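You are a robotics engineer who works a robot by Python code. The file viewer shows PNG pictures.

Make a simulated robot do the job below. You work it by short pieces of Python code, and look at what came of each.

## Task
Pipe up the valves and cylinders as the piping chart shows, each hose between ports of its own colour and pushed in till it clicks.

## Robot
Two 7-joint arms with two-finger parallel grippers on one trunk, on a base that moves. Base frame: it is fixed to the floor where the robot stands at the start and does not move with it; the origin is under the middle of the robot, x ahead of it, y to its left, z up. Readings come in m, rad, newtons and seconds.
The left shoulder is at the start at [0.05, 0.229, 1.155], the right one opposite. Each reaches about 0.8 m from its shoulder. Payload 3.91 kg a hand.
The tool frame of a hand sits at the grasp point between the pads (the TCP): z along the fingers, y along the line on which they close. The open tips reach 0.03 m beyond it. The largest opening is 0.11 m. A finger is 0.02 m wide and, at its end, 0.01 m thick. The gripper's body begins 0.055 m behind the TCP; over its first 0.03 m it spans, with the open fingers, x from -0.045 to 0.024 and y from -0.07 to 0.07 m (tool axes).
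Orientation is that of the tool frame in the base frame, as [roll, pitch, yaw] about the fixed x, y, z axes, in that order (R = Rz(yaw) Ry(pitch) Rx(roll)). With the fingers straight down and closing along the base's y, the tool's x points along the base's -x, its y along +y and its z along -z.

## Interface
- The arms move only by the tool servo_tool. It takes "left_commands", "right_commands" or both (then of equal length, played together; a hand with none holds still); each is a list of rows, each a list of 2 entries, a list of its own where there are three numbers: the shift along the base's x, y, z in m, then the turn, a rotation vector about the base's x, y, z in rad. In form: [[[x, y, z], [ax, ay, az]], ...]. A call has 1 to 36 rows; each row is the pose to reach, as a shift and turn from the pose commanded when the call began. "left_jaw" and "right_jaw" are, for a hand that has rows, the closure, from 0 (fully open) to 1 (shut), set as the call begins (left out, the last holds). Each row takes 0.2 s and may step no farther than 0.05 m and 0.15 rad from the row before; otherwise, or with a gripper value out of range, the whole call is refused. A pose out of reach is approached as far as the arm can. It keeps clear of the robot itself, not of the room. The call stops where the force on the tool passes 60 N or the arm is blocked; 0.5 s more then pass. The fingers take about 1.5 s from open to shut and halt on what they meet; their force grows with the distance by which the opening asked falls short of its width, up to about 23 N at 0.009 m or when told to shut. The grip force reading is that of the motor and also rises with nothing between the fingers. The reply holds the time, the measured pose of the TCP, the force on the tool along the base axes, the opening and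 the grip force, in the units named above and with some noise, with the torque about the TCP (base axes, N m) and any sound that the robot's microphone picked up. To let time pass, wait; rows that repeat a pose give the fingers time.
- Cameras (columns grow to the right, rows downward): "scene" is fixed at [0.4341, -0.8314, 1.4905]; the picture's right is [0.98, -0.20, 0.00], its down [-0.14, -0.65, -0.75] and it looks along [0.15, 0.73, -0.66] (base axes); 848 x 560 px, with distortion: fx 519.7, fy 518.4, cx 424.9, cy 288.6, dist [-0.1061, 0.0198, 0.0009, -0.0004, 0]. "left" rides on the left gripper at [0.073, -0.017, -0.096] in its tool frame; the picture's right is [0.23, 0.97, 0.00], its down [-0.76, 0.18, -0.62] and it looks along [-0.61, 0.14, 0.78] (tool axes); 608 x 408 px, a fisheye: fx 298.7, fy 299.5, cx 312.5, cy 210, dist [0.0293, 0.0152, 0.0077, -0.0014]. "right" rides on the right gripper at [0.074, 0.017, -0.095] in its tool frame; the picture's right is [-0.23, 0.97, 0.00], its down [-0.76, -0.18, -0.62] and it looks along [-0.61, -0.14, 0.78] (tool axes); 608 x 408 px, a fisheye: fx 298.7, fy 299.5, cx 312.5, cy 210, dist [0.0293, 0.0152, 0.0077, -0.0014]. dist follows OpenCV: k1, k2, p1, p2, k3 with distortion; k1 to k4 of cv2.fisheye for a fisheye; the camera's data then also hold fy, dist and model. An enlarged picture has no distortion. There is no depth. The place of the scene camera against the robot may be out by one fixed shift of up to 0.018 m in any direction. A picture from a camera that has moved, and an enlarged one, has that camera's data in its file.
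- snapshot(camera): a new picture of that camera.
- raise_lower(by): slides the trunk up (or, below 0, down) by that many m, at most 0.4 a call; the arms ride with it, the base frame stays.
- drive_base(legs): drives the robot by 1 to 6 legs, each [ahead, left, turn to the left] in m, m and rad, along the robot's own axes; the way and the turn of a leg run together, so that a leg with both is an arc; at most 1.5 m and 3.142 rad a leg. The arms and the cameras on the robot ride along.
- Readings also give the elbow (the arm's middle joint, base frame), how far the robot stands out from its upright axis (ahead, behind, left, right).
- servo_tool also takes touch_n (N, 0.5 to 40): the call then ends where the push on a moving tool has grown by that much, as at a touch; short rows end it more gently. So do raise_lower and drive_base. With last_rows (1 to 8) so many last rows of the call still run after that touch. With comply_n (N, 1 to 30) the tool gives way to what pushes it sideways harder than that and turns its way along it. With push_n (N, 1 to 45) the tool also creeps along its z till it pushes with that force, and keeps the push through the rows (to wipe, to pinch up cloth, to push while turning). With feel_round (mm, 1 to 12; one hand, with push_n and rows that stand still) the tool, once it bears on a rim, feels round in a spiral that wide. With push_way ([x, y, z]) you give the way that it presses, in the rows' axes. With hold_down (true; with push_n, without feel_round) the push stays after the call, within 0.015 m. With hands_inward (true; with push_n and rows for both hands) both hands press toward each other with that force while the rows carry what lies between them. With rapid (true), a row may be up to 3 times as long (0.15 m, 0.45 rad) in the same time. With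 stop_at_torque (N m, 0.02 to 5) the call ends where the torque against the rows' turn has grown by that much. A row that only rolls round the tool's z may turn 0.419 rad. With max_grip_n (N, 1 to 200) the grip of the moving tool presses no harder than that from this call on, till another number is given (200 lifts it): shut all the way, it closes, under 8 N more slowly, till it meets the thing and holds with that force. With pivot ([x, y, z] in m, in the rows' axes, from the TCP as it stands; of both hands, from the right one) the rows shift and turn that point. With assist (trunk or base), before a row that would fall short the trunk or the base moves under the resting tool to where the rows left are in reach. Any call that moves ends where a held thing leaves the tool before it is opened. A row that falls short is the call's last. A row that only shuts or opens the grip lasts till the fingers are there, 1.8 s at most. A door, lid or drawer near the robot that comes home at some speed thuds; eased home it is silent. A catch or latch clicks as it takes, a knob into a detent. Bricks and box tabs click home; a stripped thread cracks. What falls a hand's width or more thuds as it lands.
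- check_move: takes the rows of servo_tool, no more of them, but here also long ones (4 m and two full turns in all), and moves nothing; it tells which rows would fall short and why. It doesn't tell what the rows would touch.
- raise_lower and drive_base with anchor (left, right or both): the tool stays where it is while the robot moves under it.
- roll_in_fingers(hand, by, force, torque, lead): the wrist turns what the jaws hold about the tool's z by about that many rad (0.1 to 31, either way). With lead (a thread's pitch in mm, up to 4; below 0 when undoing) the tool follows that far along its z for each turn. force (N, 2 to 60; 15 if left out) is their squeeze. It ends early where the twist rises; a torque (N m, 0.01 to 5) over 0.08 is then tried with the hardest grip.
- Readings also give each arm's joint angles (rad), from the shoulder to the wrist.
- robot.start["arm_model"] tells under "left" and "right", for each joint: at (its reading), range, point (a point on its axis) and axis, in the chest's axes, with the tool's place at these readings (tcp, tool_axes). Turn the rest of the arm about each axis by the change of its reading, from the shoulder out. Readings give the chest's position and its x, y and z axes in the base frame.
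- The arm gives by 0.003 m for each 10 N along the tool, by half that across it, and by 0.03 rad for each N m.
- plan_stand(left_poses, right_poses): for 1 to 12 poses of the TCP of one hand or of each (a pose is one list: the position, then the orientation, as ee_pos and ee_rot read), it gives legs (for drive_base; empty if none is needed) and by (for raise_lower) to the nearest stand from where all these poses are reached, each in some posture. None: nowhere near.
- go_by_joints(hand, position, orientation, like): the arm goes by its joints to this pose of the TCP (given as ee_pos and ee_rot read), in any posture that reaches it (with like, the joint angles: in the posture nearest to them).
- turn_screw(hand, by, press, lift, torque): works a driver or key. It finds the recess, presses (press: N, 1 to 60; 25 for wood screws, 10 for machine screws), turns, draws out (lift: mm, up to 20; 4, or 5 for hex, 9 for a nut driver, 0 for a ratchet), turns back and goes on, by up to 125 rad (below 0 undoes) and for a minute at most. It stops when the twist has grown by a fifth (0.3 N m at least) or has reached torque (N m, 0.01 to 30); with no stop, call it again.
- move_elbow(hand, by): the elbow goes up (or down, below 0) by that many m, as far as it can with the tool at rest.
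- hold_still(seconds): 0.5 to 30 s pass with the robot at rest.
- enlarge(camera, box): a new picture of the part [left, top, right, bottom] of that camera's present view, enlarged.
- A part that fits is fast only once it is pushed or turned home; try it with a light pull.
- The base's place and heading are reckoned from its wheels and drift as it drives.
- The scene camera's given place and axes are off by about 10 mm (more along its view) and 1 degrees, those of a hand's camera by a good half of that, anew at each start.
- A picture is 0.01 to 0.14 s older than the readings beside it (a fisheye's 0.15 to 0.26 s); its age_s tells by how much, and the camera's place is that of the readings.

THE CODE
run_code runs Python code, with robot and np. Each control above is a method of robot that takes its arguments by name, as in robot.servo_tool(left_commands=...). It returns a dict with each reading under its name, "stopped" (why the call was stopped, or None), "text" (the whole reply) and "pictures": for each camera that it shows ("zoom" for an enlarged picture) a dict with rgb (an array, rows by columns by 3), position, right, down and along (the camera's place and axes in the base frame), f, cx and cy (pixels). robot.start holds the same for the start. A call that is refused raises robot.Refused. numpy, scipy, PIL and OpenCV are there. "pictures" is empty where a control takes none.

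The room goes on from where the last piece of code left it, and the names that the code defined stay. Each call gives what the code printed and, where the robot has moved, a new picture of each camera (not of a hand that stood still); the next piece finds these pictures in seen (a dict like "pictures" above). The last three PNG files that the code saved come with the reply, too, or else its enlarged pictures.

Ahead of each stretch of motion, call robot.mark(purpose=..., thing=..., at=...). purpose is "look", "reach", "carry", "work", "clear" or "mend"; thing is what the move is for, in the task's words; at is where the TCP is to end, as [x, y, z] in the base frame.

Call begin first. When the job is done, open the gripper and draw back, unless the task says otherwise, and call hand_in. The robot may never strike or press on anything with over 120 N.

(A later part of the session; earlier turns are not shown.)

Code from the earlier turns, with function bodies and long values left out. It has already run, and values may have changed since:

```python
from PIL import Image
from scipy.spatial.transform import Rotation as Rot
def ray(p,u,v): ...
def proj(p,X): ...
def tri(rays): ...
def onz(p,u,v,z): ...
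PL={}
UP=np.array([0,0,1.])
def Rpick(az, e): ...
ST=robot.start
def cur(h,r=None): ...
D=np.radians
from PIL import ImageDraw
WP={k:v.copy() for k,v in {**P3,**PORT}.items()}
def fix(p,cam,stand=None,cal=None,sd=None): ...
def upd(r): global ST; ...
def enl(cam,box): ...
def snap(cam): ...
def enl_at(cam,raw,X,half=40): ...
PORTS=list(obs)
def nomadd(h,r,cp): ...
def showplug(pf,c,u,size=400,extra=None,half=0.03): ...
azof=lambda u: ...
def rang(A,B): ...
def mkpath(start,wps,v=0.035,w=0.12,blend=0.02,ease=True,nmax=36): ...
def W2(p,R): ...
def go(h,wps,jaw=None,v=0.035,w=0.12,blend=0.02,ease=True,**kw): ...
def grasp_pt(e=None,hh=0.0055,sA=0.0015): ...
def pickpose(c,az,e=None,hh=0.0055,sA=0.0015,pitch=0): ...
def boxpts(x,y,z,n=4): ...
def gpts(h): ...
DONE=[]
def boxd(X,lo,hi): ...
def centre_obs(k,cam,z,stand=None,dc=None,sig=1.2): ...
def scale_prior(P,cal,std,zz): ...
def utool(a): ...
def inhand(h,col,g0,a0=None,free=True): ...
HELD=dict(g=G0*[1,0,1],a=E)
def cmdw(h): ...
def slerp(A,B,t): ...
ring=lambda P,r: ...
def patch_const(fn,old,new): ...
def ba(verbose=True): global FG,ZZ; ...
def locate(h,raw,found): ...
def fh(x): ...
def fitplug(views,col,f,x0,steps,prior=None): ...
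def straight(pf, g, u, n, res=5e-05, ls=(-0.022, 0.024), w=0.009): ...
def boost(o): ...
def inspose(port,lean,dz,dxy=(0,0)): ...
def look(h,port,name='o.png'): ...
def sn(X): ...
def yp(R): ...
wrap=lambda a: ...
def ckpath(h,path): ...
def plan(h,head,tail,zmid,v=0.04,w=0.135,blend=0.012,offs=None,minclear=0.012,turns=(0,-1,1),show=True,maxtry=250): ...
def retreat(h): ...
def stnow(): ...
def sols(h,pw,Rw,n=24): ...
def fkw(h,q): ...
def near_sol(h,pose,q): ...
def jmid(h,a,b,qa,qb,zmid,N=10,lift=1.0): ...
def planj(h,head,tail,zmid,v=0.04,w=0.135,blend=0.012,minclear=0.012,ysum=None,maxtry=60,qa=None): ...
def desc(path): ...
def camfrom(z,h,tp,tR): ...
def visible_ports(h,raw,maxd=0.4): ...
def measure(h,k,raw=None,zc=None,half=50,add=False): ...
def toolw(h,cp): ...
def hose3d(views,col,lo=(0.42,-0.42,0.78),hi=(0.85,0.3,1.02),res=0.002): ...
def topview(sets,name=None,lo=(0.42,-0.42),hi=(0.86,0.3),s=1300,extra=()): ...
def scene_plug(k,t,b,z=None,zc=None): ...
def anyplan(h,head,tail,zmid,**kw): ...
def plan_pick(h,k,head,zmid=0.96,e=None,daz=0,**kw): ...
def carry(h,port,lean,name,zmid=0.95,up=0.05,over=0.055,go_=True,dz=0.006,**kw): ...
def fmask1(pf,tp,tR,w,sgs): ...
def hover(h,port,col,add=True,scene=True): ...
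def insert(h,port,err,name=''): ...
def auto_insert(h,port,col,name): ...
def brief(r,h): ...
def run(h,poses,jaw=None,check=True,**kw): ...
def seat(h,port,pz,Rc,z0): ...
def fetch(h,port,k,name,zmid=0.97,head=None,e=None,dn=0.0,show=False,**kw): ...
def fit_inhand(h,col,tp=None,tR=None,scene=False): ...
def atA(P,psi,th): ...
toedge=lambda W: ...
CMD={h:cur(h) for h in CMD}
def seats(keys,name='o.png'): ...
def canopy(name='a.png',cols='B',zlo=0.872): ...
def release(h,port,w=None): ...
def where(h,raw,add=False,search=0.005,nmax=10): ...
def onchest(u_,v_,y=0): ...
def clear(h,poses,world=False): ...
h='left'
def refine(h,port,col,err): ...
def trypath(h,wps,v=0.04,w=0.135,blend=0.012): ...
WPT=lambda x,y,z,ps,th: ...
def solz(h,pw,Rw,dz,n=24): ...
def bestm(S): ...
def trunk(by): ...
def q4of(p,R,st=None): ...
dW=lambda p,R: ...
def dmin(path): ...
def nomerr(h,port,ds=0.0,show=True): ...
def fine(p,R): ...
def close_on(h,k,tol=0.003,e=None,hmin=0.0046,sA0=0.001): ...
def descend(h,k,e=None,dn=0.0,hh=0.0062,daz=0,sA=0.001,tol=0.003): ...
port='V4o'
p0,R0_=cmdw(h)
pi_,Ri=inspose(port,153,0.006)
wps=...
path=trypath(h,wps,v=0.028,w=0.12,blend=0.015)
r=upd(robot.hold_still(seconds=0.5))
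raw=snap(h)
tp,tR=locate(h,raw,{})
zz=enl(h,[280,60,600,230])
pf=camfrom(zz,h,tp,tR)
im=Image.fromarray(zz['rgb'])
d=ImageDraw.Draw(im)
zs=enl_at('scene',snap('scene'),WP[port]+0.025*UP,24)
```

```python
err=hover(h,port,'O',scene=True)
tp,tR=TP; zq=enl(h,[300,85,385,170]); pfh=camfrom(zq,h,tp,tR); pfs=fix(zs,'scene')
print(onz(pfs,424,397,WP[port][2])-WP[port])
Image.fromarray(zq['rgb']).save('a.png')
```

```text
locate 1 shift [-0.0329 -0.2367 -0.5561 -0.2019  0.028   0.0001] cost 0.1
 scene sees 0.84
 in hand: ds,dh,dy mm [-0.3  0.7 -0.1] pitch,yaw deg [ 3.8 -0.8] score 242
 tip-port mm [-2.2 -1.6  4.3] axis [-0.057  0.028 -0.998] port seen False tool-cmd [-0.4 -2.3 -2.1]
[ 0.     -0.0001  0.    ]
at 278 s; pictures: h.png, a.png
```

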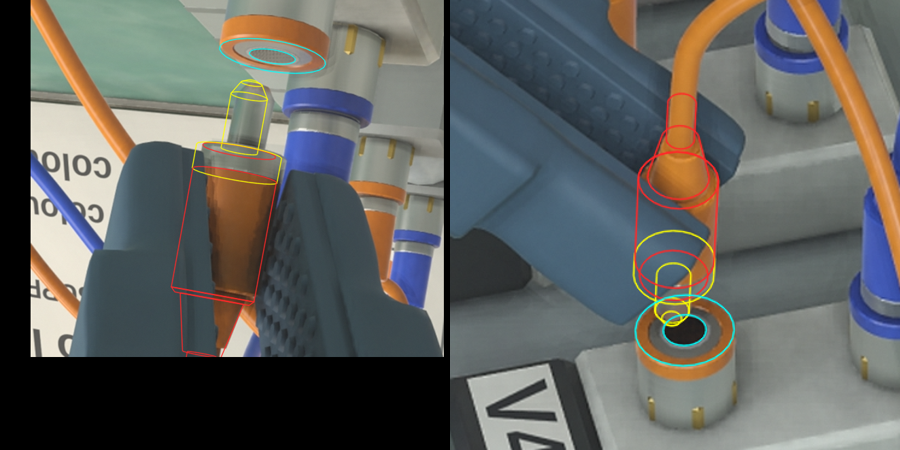

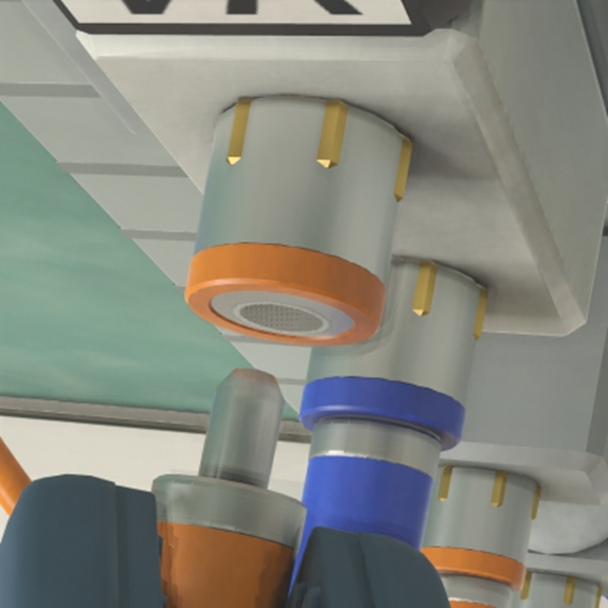

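```python
ta=tri([ray(pfh,252,374),ray(pfs,412,377)]); pa=tri([ray(pfh,283,317),ray(pfs,424,397)]); print((ta[0]-pa[0])*1e3,(pa[0]-WP[port])*1e3,ta[1],pa[1])
def insert(h,port,err,name='',u=None):
    p0,Rc=cmdw(h); off=TP[0]-p0; pz=p0-err+off*[0.6,0.6,0.0]; z0=TP[0][2]-err[2]
    if u is not None:
        Q=Rot.from_rotvec(np.cross(u/np.linalg.norm(u),-UP)).as_matrix(); lev=TP[0]-(WP[port]+err); pz=pz+Q@lev-lev; z0+=(Q@lev-lev)[2]; Rc=Q@Rc
    robot.mark(purpose='work',thing=(name or 'hose')+' into '+port,at=list(map(float,W2(pz-0.0105*UP,Rc)[0])))
    r=run(h,[W2(pz+dz*UP,Rc) for dz in(0.0045,0.0025,-0.001,-0.0045)],check=False); d=(z0-r[h+'_ee_pos'][2])*1e3
    F=np.array(r[h+'_contact_force']); print(' depth',round(d,1)); globals()['INS']=(pz,Rc,z0)
    if F[2]>7.5 or d<0.9: look(h,port); print('NOT IN'); return False
    if np.linalg.norm(F[:2])>1.2: pz=pz+np.r_[F[:2],0]*0.0003
    return seat(h,port,pz,Rc,z0)
e2=0.5*(ta[0]-pa[0]+np.array([-0.002,-0.0012,0.0043]))
if np.linalg.norm(ta[0]-pa[0]-[-0.002,-0.0012,0.0043])<0.0015:
    ok=insert(h,port,e2,'orange hose',u=np.array([-0.052,0.026,-1])); print(ok,DONE)
```

```text
[-1.8933 -0.9509  5.3098] [ 0.1027  0.1707 -0.2208] [0.00015166503474859795, 0.00015166503474853553] [5.588407362595218e-05, 5.5884073626090294e-05]
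t=278.9  p=[0.5073, -0.2011, 0.8722] F=[-0.2, 2.3, 4.6] w=0.0109  
 depth 3.5
t=280.3  p=[0.507, -0.2011, 0.8663] F=[-0.3, 3.2, 18.6] w=0.0109 heard: snap 
 depth 9.4 snap
t=281.0  p=[0.5083, -0.2011, 0.8668] F=[0.5, 0.5, -3.7] w=0.0109  
 pull -3.7 rose 0.5
True ['V4b', 'JAWSb', 'PUSHb', 'V3b', 'PUSHo', 'V3o', 'STOPb', 'V1b', 'LIFTb', 'V2b', 'V1o', 'STOPo', 'JAWSo', 'V4o']
at 281 s; pictures: scene, left, o.png
```

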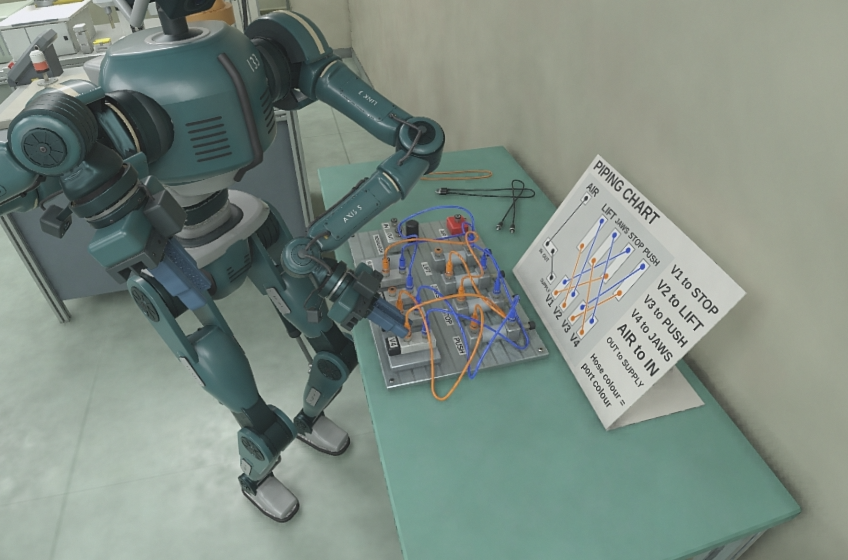

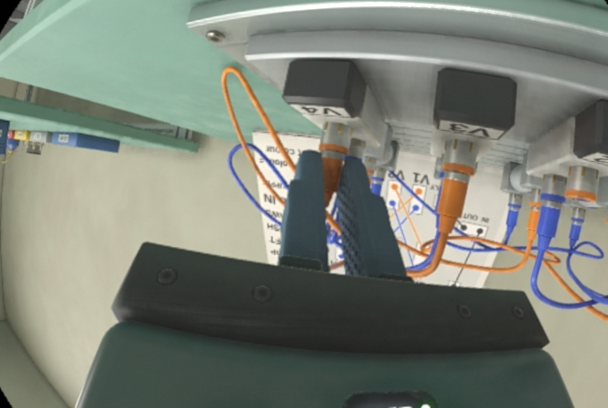

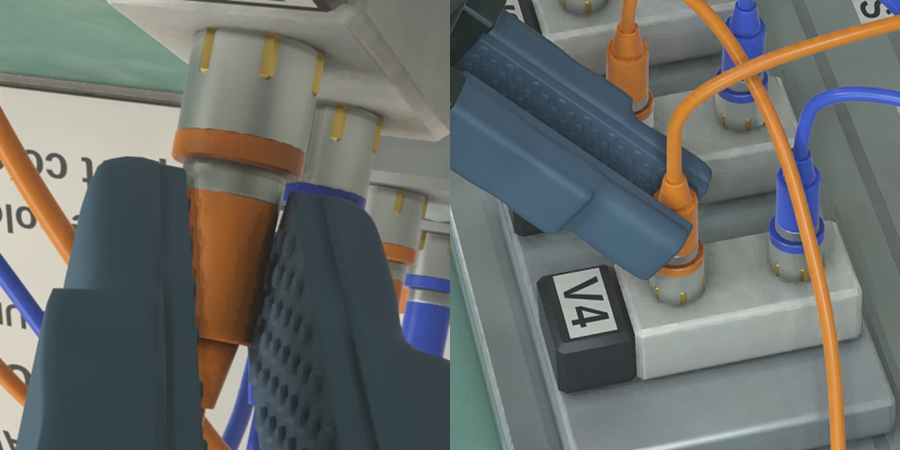

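```python
r=upd(robot.hold_still(seconds=0.5))
raw=snap(h); tp,tR=locate(h,raw,{}); zl=enl(h,[470,150,608,380]); pl_=camfrom(zl,h,tp,tR)
zs=enl('scene',[370,190,520,320]); ps_=fix(zs,'scene')
SB=hose3d([ps_,pl_],'B',lo=(0.48,-0.14,0.85),hi=(0.8,0.2,0.97),res=0.0015); SO=hose3d([ps_,pl_],'O',lo=(0.48,-0.14,0.85),hi=(0.8,0.2,0.97),res=0.0015)
a=topview([SB],hi=(0.8,0.2),lo=(0.48,-0.16),s=1500); b=topview([SO],hi=(0.8,0.2),lo=(0.48,-0.16),s=1500)
T=Image.new('RGB',(2*a.width,a.height)); T.paste(a,(0,0)); T.paste(b,(a.width,0)); T.save('a.png')
Image.fromarray(zl['rgb']).save('b.png'); Image.fromarray(zs['rgb']).save('c.png')
```

```text
at 282 s; pictures: scene, a.png, b.png, c.png
```

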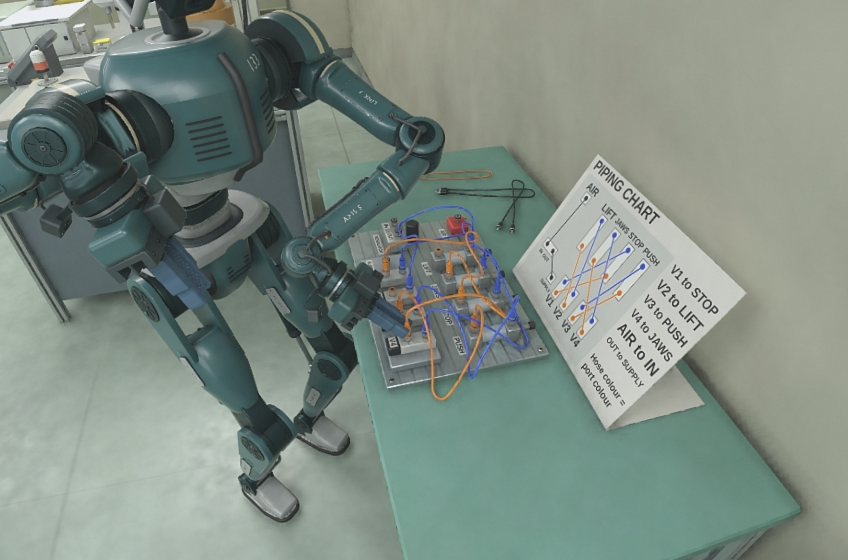

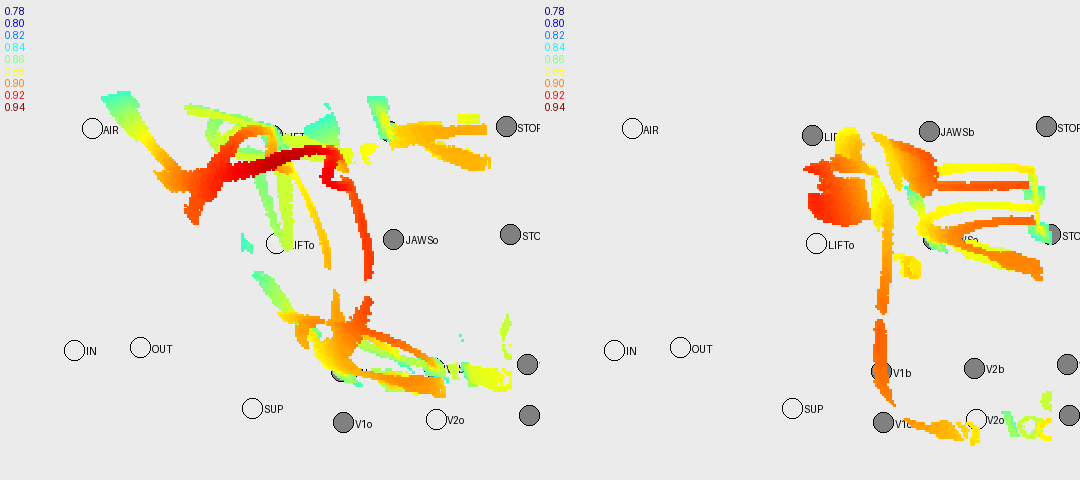

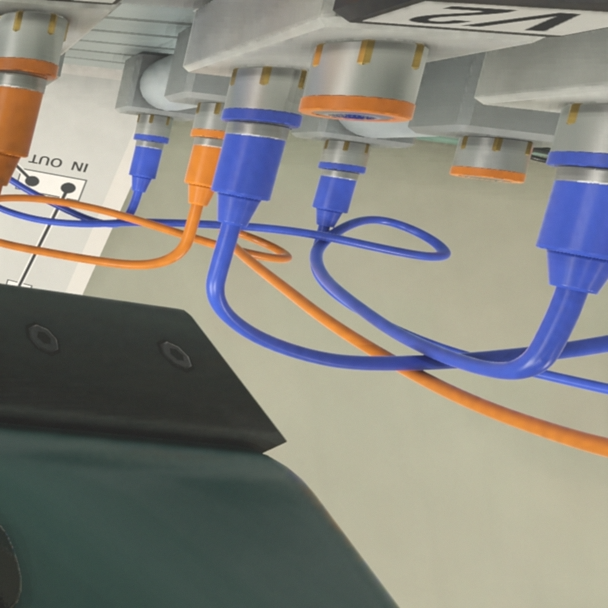

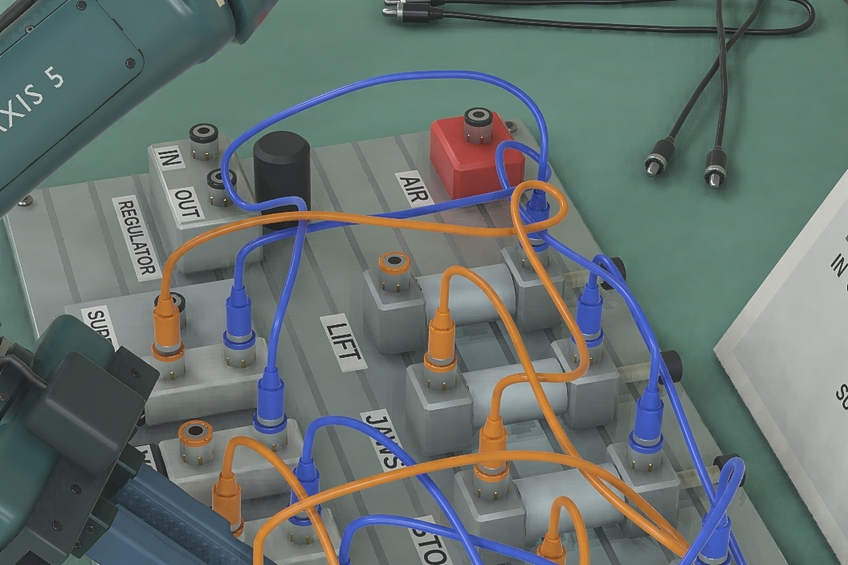

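```python
p0,R0_=cmdw(h); zt_=R0_[:,2]; ps,th=yp(R0_); k='Oc1'
c,u=PL[k]; p,R=pickpose(c,azof(u),sA=0.001); pre=p+0.03*UP
wps=[(p0-0.022*zt_+0.003*UP,R0_),(p0-0.028*zt_+0.05*UP,Rpick(ps,th-D(4))),WPT(0.515,-0.18,0.985,153,133),WPT(0.61,-0.10,1.005,155,117),WPT(0.675,0.04,1.01,158,93),WPT(0.695,0.22,0.965,160,63),WPT(0.68,0.39,0.885,161,41),(pre+[0.002,-0.004,0.02],R),(pre,R)]
print([dW(*x) for x in wps]); path=trypath(h,wps,v=0.04,w=0.13,blend=0.014)
if path:
    release(h,'V4o')
    robot.mark(purpose='reach',thing='orange hose for LIFT and V2',at=list(map(float,W2(p,R)[0])))
    r=run(h,path+[path[-1]])
    raw=snap(h); nomadd(h,ST,raw); im,off=measure(h,k,raw); im.save('o.png'); print(np.linalg.norm(PL['Oc1'][0]-PL['Oc2'][0]))
```

```text
[0.405, 0.379, 0.353, 0.321, 0.327, 0.388, 0.474, 0.497, 0.506]
24 {'chart': 0.2079, 'table': 0.0518, 'panel': 0.0646, 'plugs': 0.0525, 'chest': 0.0525} every row is in reach
t=282.1  p=[0.5076, -0.2025, 0.8657] F=[0.1, 0.0, -0.3] w=0.0277  
t=287.3  p=[0.6617, 0.4307, 0.833] F=[0.1, 0.6, 0.6] w=0.0277  q=[0.855, 1.545, -1.74, 1.33, 1.902, -1.653, 0.061]
Oc1 at [0.6494 0.4316 0.7859] az 168.0 moved [ 1.2 -0.8  0. ] score 282 tool-cmd [-0.9 -0.3 -2.7] in tool [-29.1   0.2  40.5]
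0.0263675108607802
at 287 s; pictures: scene, left, o.png
```

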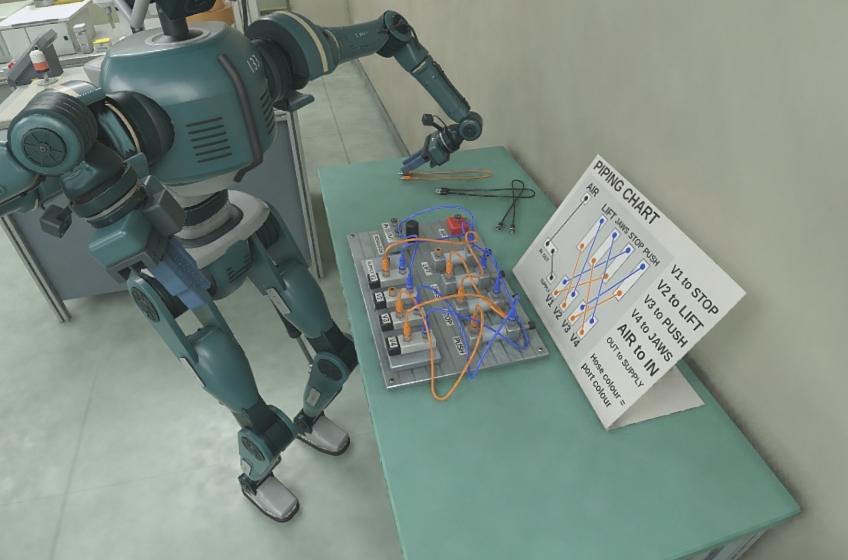

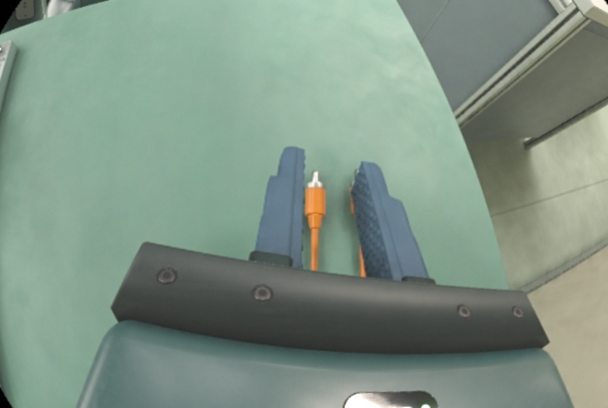

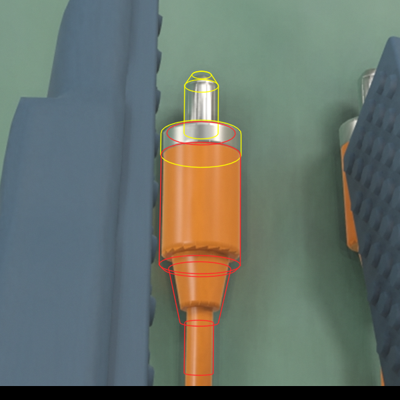

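```python
ok=descend(h,k,hh=0.006,dn=0.0012); print(ok,HELD)
```

```text
Oc1 at [0.6494 0.4316 0.7859] az 168.1 moved [0. 0. 0.] score 281 tool-cmd [-0.9 -0.3 -2.7] in tool [-29.2   0.3  40.5]
t=289.0  p=[0.6633, 0.4295, 0.8062] F=[-0.8, 0.8, -0.5] w=0.0187  
Oc1 at [0.6491 0.4294 0.7859] az 167.5 moved [-0.3 -2.2  0. ] score 281 tool-cmd [-1.8 -2.1 -0.7] in tool [-6.3  1.2 25.2]
 h 5.7 sA 2.0 y 1.2 yaw 0.7
t=289.5  p=[0.6637, 0.4297, 0.8062] F=[0.4, -2.2, 3.7] w=0.0107  
 in hand: ds,dh,dy mm [2.  0.1 0.6] pitch,yaw deg [0.  0.1] score 117
True {'g': array([-0.0063,  0.    ,  0.0252]), 'a': 0.6261941818142431}
at 290 s; pictures: scene, left, o.png
```

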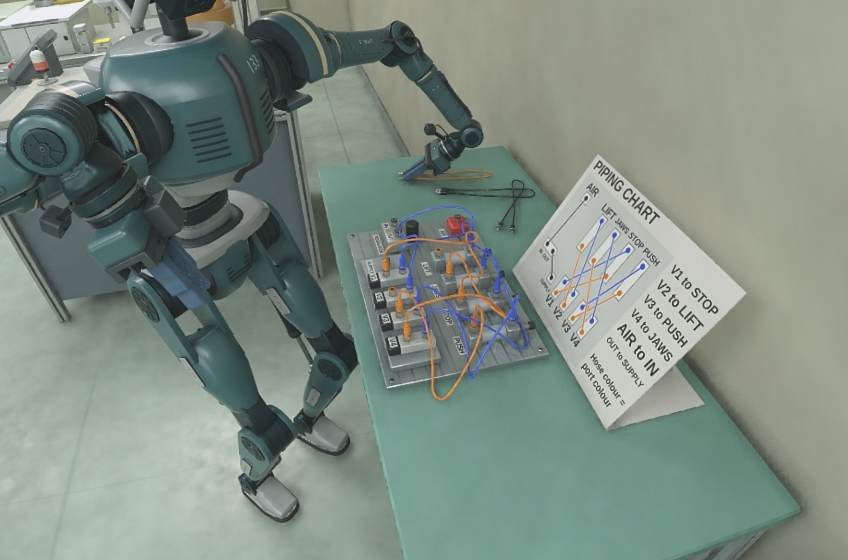

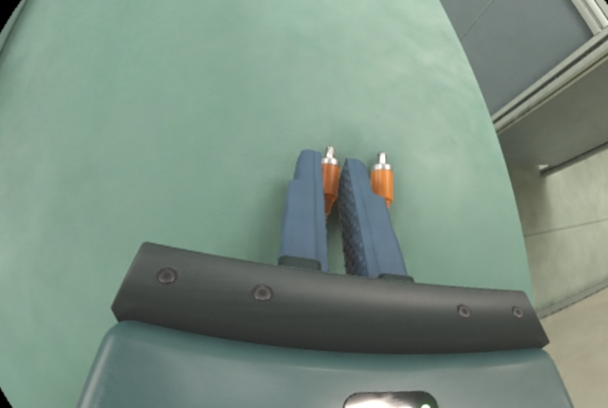

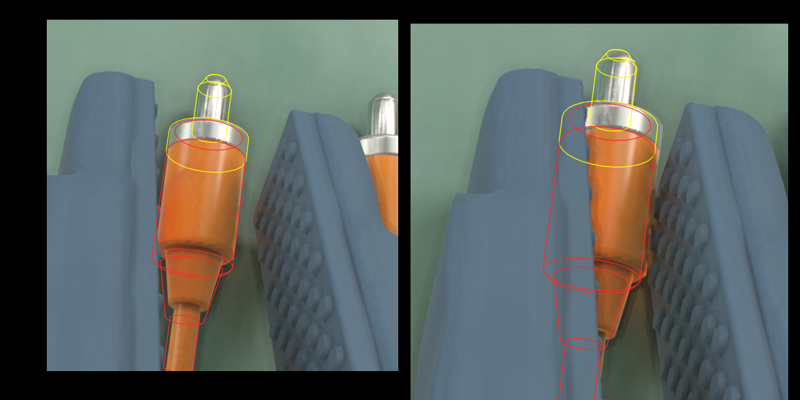

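```python
def settle(): upd(robot.hold_still(seconds=0.5))
port='LIFTo'; p0,R0_=cmdw(h); pi_,Ri=inspose(port,183,0.007); print(pi_)
wps=[(p0+0.02*UP,R0_),(p0+[0.002,-0.008,0.06],R0_),WPT(0.675,0.36,0.915,169,48),WPT(0.70,0.24,0.975,172,69),WPT(0.69,0.12,0.995,177,95),WPT(0.645,0.03,0.985,182,117),(pi_+[0.006,0.002,0.065],Ri),(pi_+0.035*UP,Ri),(pi_,Ri)]
print([dW(*x) for x in wps])
path=trypath(h,wps,v=0.03,w=0.12)
if path:
    robot.mark(purpose='carry',thing='orange hose to LIFT',at=list(map(float,path[-1][0])))
    r=run(h,path)
    if not r['stopped']: settle(); err=hover(h,port,'O',scene=True)
```

```text
[0.6177 0.0145 0.8825]
[0.521, 0.502, 0.441, 0.375, 0.298, 0.26, 0.26, 0.271, 0.288]
23 {'chart': 0.2221, 'table': 0.0318, 'panel': 0.0781, 'plugs': 0.0344, 'chest': 0.0992} every row is in reach
t=294.5  p=[0.6191, 0.0168, 0.8796] F=[-0.6, 0.5, -0.5] w=0.0108  q=[1.157, 0.805, -1.763, 2.288, 0.572, -1.845, 2.33]
 locate 2 shift [-0.0863 -0.6793 -0.5671  0.4387 -0.3005 -0.581 ] cost 0.4
 scene sees 0.67
 in hand: ds,dh,dy mm [1.6 1.3 0.1] pitch,yaw deg [ 5.  -0.4] score 128
 tip-port mm [-2.9 -3.3  2.7] axis [-0.086 -0.013 -0.996] port seen True tool-cmd [ 0.2 -2.8 -2.8]
at 296 s; pictures: scene, left, h.png
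```

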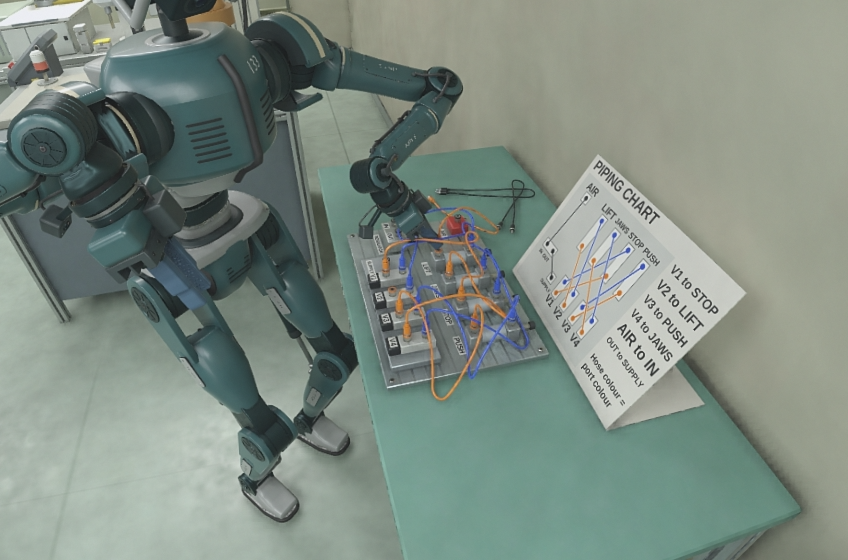

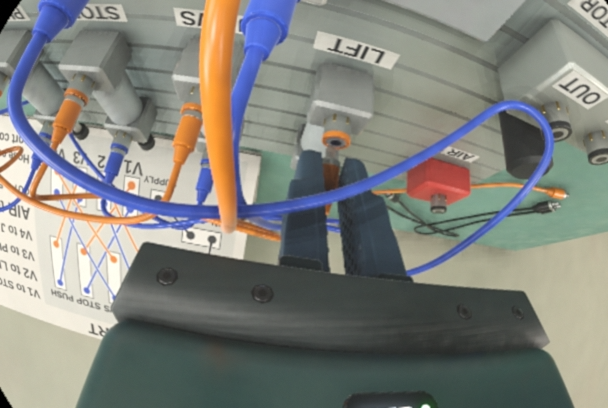

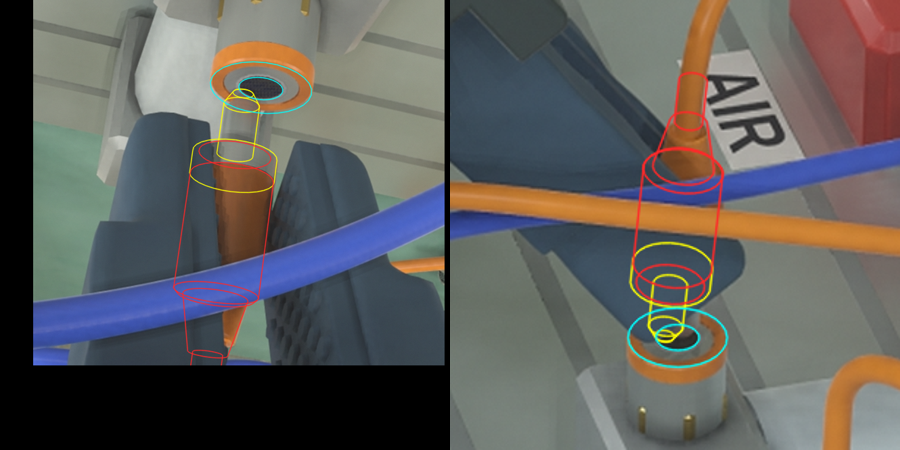

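```python
err=nomerr(h,port,0.0018)
```

```text
tip-port [ 0.2 -3.1  2.4] [ 0.001 -0.008 -1.   ]
at 296 s; pictures: h.png
```

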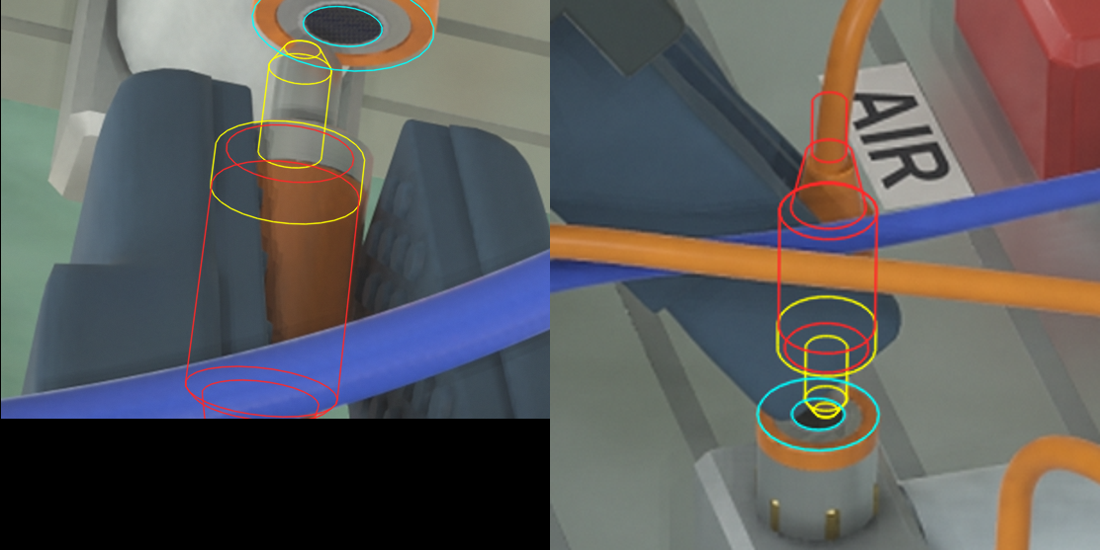

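```python
ok=insert(h,'LIFTo',np.array([0.0002,-0.0023,0.0029]),'orange hose'); print(ok,DONE)
zs=enl('scene',[410,175,540,262]); Image.fromarray(zs['rgb']).save('a.png')
```

```text
t=296.7  p=[0.6205, 0.0198, 0.8742] F=[0.9, 2.7, 5.0] w=0.0108  
 depth 2.7
t=297.9  p=[0.619, 0.0208, 0.8679] F=[-0.5, 3.0, 17.4] w=0.0108 heard: snap 
 depth 9.0 snap
t=298.7  p=[0.6199, 0.0196, 0.868] F=[0.0, 0.5, -5.3] w=0.0108  
 pull -5.3 rose 0.1
True ['V4b', 'JAWSb', 'PUSHb', 'V3b', 'PUSHo', 'V3o', 'STOPb', 'V1b', 'LIFTb', 'V2b', 'V1o', 'STOPo', 'JAWSo', 'V4o', 'LIFTo']
at 299 s; pictures: scene, left, o.png, a.png
```

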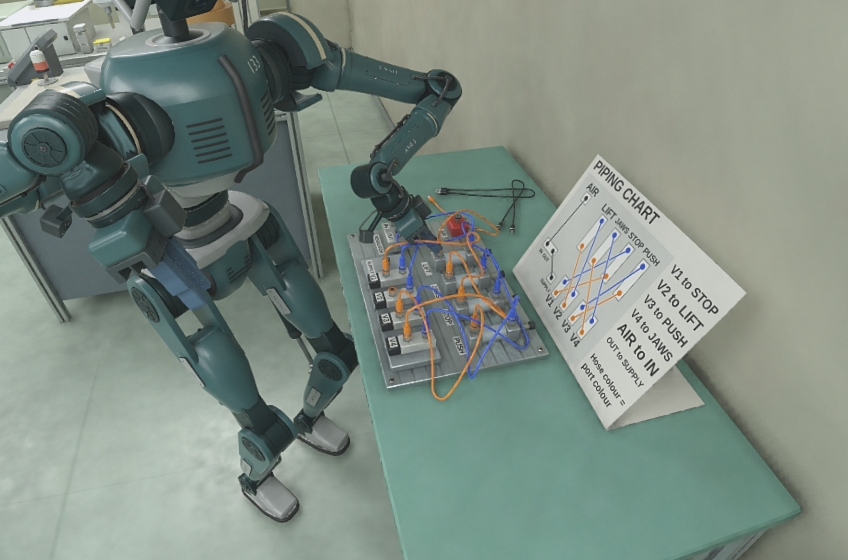

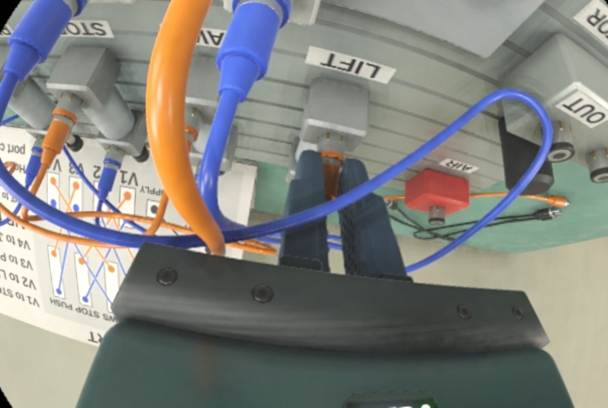

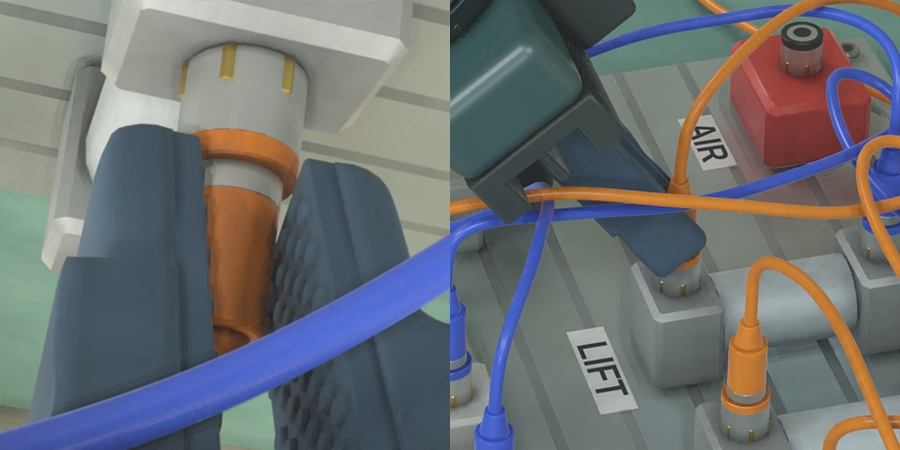

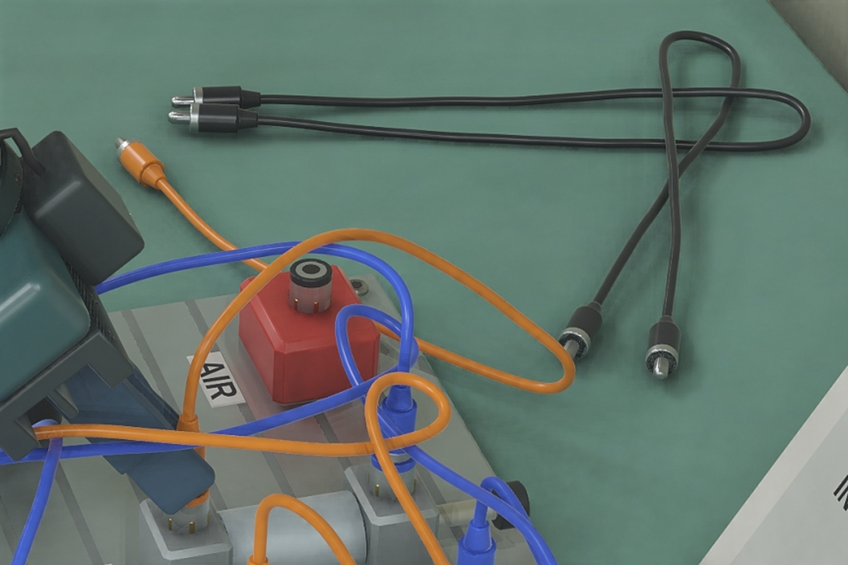

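```python
k='Oc2'; scene_plug(k,(117,139),(163,186),zs); c,u=PL[k]
showplug(fix(zs,'scene'),c,u,300,half=0.035).save('o.png')
for e in (36,39,42,45): p,R=pickpose(c,azof(u),e=D(e)); print(e,fine(p,R),clear(h,[(p,R)],True),bestm(solz(h,p,R,0)))
HELD_=dict(HELD)
for e in (36,42):
    HELD.update(g=grasp_pt(D(e)),a=D(e))
    for l in (170,180,190,200):
        a,b=inspose('V2o',l,-0.0105),inspose('V2o',l,0.07); print('     ',e,l,bestm(solz(h,*a,0)),bestm(solz(h,*b,0)),{k:round(v*1e3) for k,v in clear(h,[a,b],True).items() if v<0.06})
HELD.update(HELD_)
```

```text
Oc2 [0.6889 0.3015 0.7859] 104.3 237
36 {'knob': 57.8, 'IN': 93.1, 'AIR': 23.2, 'reg': np.float64(63.1), 'box': np.float64(11.8), 'pan': np.float64(17.8)} {'chart': 0.1403, 'table': 0.0218, 'panel': 0.0166, 'plugs': 0.0223, 'chest': 0.3503} (0.32, 1.7)
39 {'knob': 61.2, 'IN': 93.8, 'AIR': 30.4, 'reg': np.float64(64.1), 'box': np.float64(18.0), 'pan': np.float64(21.8)} {'chart': 0.1502, 'table': 0.0265, 'panel': 0.0211, 'plugs': 0.0297, 'chest': 0.3452} (0.34, 1.7)
42 {'knob': 65.4, 'IN': 94.7, 'AIR': 37.1, 'reg': np.float64(65.6), 'box': np.float64(24.8), 'pan': np.float64(26.3)} {'chart': 0.1605, 'table': 0.0312, 'panel': 0.0255, 'plugs': 0.0359, 'chest': 0.3406} (0.29, 1.7)
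45 {'knob': 70.1, 'IN': 95.9, 'AIR': 41.8, 'reg': np.float64(67.5), 'box': np.float64(31.7), 'pan': np.float64(30.9)} {'chart': 0.1711, 'table': 0.0358, 'panel': 0.0301, 'plugs': 0.0407, 'chest': 0.3364} (0.27, 1.8)
      36 170 (0.38, 2.1) (0.29, 2.2) {'plugs': 51, 'chest': 27}
      36 180 (0.35, 2.0) (0.37, 2.1) {'plugs': 57, 'chest': 42}
      36 190 (0.33, 1.9) (0.35, 2.1) {'plugs': 54}
      36 200 (0.32, 1.9) (0.34, 2.0) {'plugs': 46}
      42 170 (0.27, 2.1) (0.3, 2.2) {'plugs': 50, 'chest': 11}
      42 180 (0.27, 2.0) (0.32, 2.1) {'plugs': 58, 'chest': 31}
      42 190 (0.27, 1.9) (0.3, 2.0) {'plugs': 53, 'chest': 59}
      42 200 (0.2, 1.8) (0.29, 1.9) {'plugs': 46}
at 299 s; pictures: o.png
```

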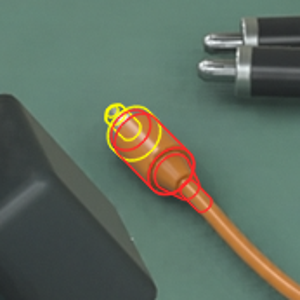

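```python
p0,R0_=cmdw(h); zt_=R0_[:,2]; ps,th=yp(R0_)
p,R=pickpose(c,azof(u),e=D(38),sA=0.001); pre=p+0.03*UP
wps=[(p0-0.025*zt_,R0_),(p0-0.052*zt_+0.004*UP,R0_),WPT(0.60,0.012,0.968,182,119),WPT(0.665,0.07,1.0,162,97),WPT(0.705,0.19,0.965,127,64),(pre+[0.003,-0.012,0.045],R),(pre,R)]
print([dW(*x) for x in wps]); path=trypath(h,wps,v=0.035,w=0.125)
if path:
    release(h,'LIFTo')
    robot.mark(purpose='reach',thing='free plug of the orange hose from LIFT',at=list(map(float,W2(p,R)[0])))
    r=run(h,path+[path[-1]])
    raw=snap(h); nomadd(h,ST,raw); im,off=measure(h,k,raw); im.save('o.png'); print(fine(*pickpose(PL[k][0],azof(PL[k][1]),e=D(38))))
```

```text
[0.277, 0.259, 0.25, 0.289, 0.378, 0.4, 0.418]
22 {'chart': 0.1566, 'table': 0.055, 'panel': 0.0427, 'plugs': 0.0356, 'chest': 0.0806} every row is in reach
t=299.2  p=[0.6208, 0.0191, 0.8683] F=[0.0, -0.2, -0.2] w=0.0279  
t=303.9  p=[0.6936, 0.2891, 0.8351] F=[1.2, -0.4, -0.7] w=0.0279  q=[1.241, 1.241, -1.972, 1.758, 1.335, -1.808, 0.049]
Oc2 at [0.6899 0.3008 0.7859] az 103.6 moved [ 1.  -0.7  0. ] score 283 tool-cmd [ 1.3 -1.1 -1.2] in tool [-28.5   0.   44.1]
{'knob': 59.2, 'IN': 93.2, 'AIR': 27.0, 'reg': np.float64(63.4), 'box': np.float64(15.3), 'pan': np.float64(19.9)}
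at 304 s; pictures: scene, left, o.png
```

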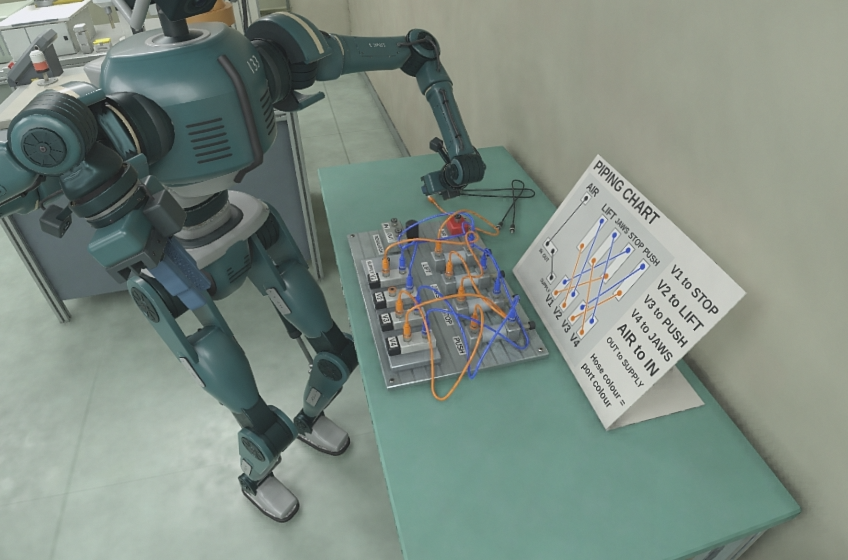

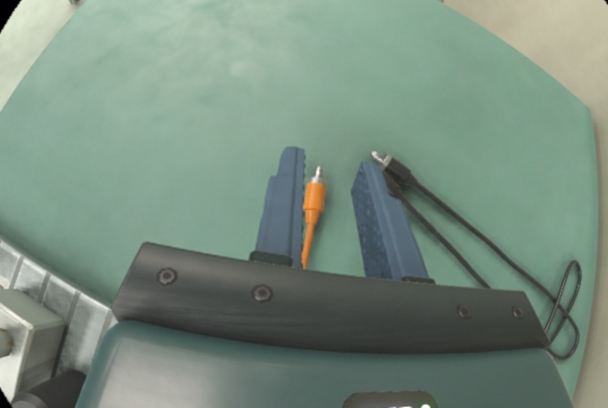

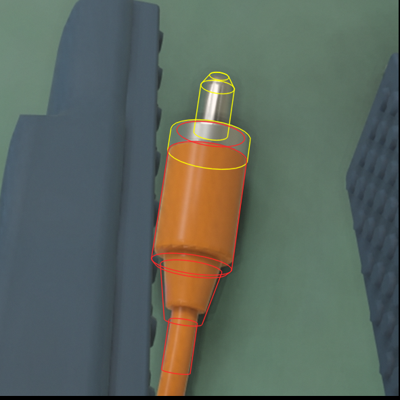

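```python
ok=descend(h,k,e=D(38),hh=0.0062); print(ok,HELD)
zs=enl('scene',[370,190,530,330]); Image.fromarray(zs['rgb']).save('a.png')
```

```text
Oc2 at [0.6899 0.3008 0.7859] az 103.6 moved [0. 0. 0.] score 282 tool-cmd [ 1.3 -1.1 -1.2] in tool [-28.5   0.   44.1]
t=306.1 STOP p=[0.6915, 0.2889, 0.8069] F=[-0.2, 0.2, 0.2] w=0.0187 stopped in row 6 (left hand): the force on the tool changed by as much as was asked; the c 
Oc2 at [0.6896 0.302  0.7859] az 104.4 moved [-0.3  1.3  0. ] score 288 tool-cmd [-0.3 -1.6  0.1] in tool [-5.2  1.4 27.8]
 h 5.1 sA -0.9 y 1.4 yaw -0.4
t=306.7  p=[0.6916, 0.2888, 0.807] F=[-0.9, -0.3, 0.6] w=0.0102  
 in hand: ds,dh,dy mm [ 0.1 -0.   0.5] pitch,yaw deg [ 0.1 -0.2] score 105
True {'g': array([-0.0052,  0.    ,  0.0278]), 'a': 0.6597539605687378}
at 307 s; pictures: scene, left, o.png, a.png
```

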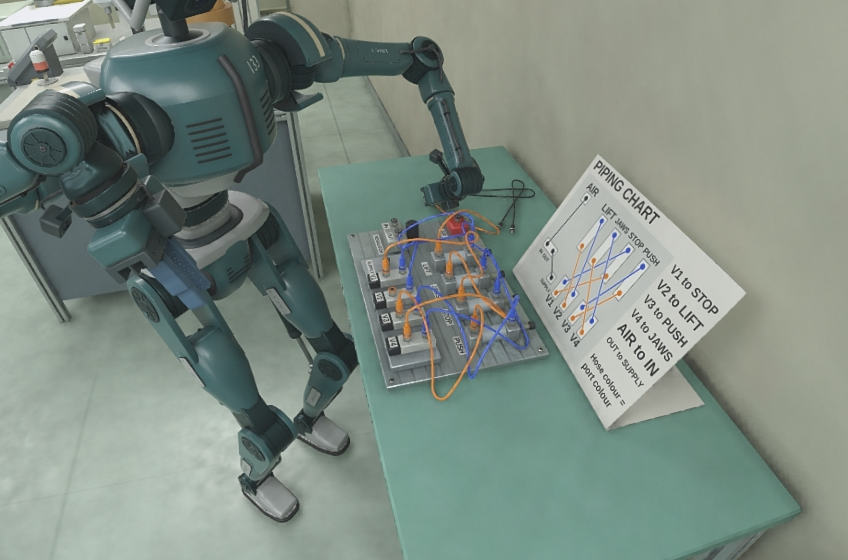

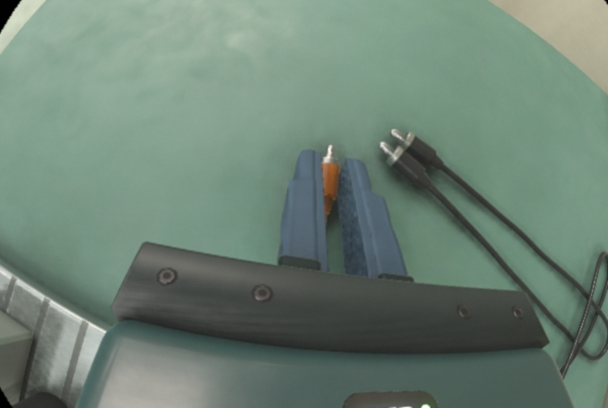

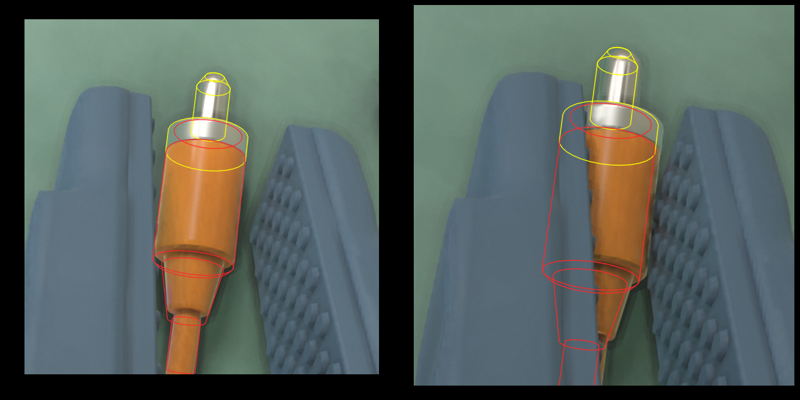

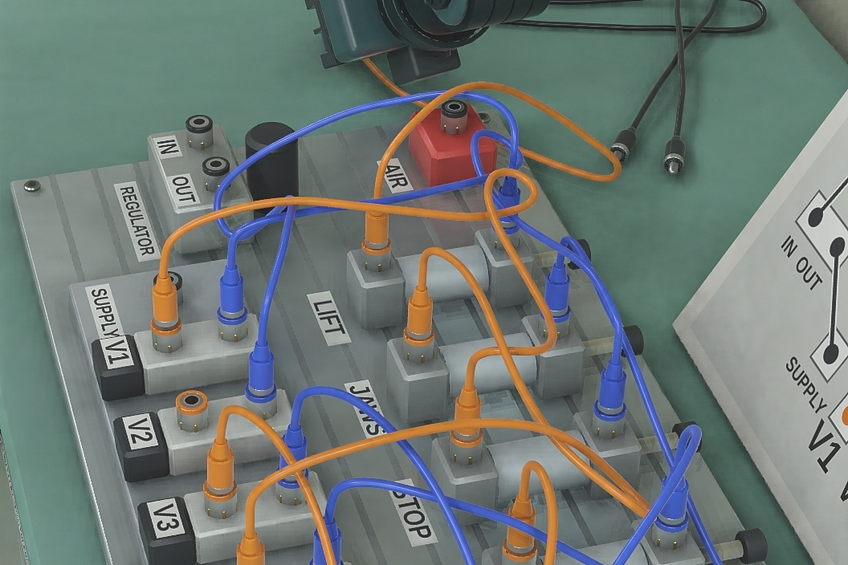

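```python
port='V2o'; p0,R0_=cmdw(h); pi_,Ri=inspose(port,187,0.0075); print(pi_)
wps=[(p0+0.025*UP,R0_),WPT(0.705,0.28,0.89,107,45),WPT(0.755,0.19,0.98,120,68),WPT(0.76,0.04,1.015,142,93),WPT(0.66,-0.085,1.01,168,113),WPT(0.545,-0.098,0.995,185,123),(pi_+[0.006,0,0.07],Ri),(pi_+0.035*UP,Ri),(pi_,Ri)]
print([dW(*x) for x in wps])
path=trypath(h,wps,v=0.028,w=0.12,blend=0.015)
if path:
    robot.mark(purpose='carry',thing='orange hose from LIFT to V2',at=list(map(float,path[-1][0])))
    r=run(h,path)
    if not r['stopped']: settle(); err=hover(h,port,'O',scene=False)
```

```text
[ 0.4995 -0.0935  0.8871]
[0.42, 0.393, 0.409, 0.4, 0.352, 0.338, 0.343, 0.353, 0.366]
30 {'chart': 0.1431, 'table': 0.0345, 'panel': 0.0266, 'plugs': 0.0319, 'chest': 0.0548} every row is in reach
t=313.3  p=[0.4999, -0.0918, 0.8867] F=[0.5, 0.1, 0.3] w=0.0102  q=[1.566, 0.04, -2.096, 1.986, 1.162, -1.737, 2.892]
 locate 2 shift [ 0.5108 -0.6238 -1.0534 -0.286  -0.0508 -0.4001] cost 0.6
 in hand: ds,dh,dy mm [0.1 0.  0.4] pitch,yaw deg [ 0.2 -0.2] score 106
 tip-port mm [-1.  -2.2  6.2] axis [-0.002 -0.002 -1.   ] port seen True tool-cmd [-1.  -2.  -1.3]
at 314 s; pictures: scene, left, h.png
```

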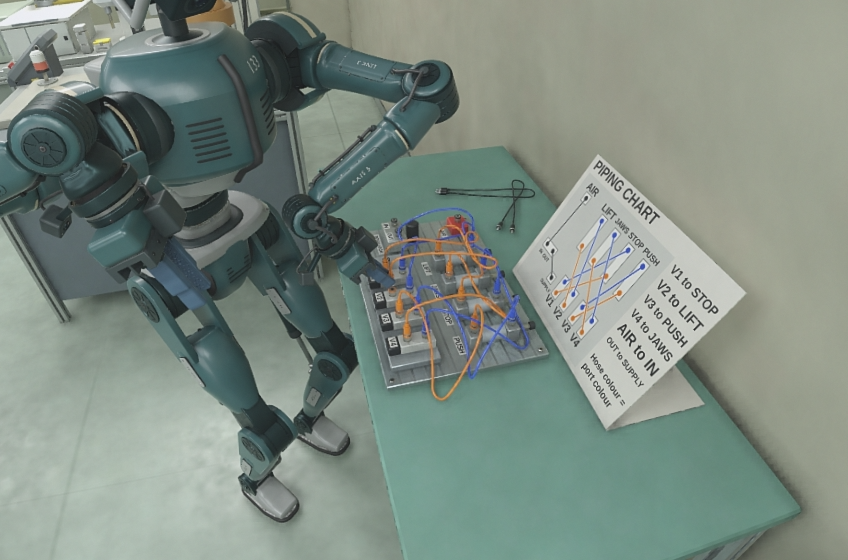

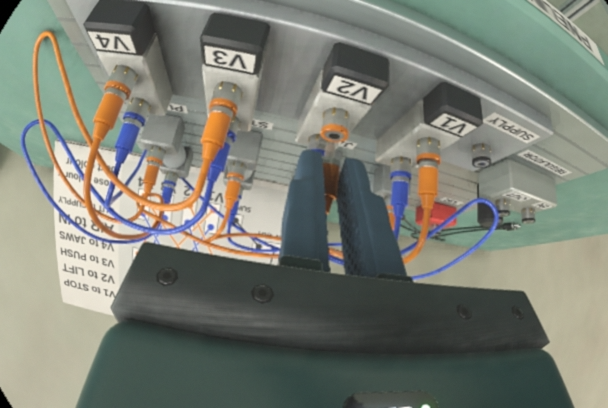

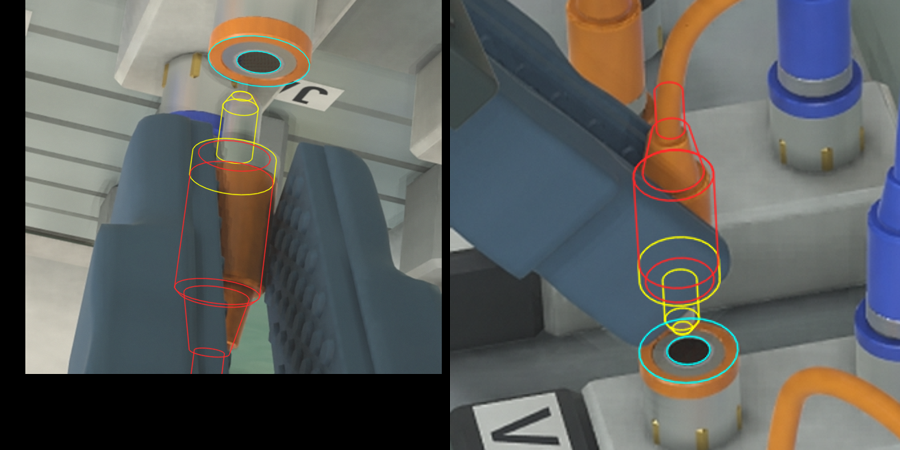

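```python
ok=insert(h,'V2o',err+[0,0.0007,0],'orange hose'); print(ok,DONE)
zk=enl('scene',[425,170,545,250]); Image.fromarray(zk['rgb']).save('a.png')
zk2=enl('scene',[495,172,543,204]); Image.fromarray(zk2['rgb']).save('b.png')
```

```text
t=315.1  p=[0.5018, -0.0903, 0.8764] F=[-0.6, 3.4, 4.1] w=0.0103  
 depth 3.3
t=316.5  p=[0.5021, -0.091, 0.8691] F=[0.6, 4.1, 20.3] w=0.0103 heard: snap 
 depth 10.6 snap
t=317.2  p=[0.5033, -0.0904, 0.8711] F=[-1.9, 2.3, -6.3] w=0.0103  
 pull -6.3 rose 2.0
True ['V4b', 'JAWSb', 'PUSHb', 'V3b', 'PUSHo', 'V3o', 'STOPb', 'V1b', 'LIFTb', 'V2b', 'V1o', 'STOPo', 'JAWSo', 'V4o', 'LIFTo', 'V2o']
at 317 s; pictures: scene, left, o.png, a.png, b.png
```

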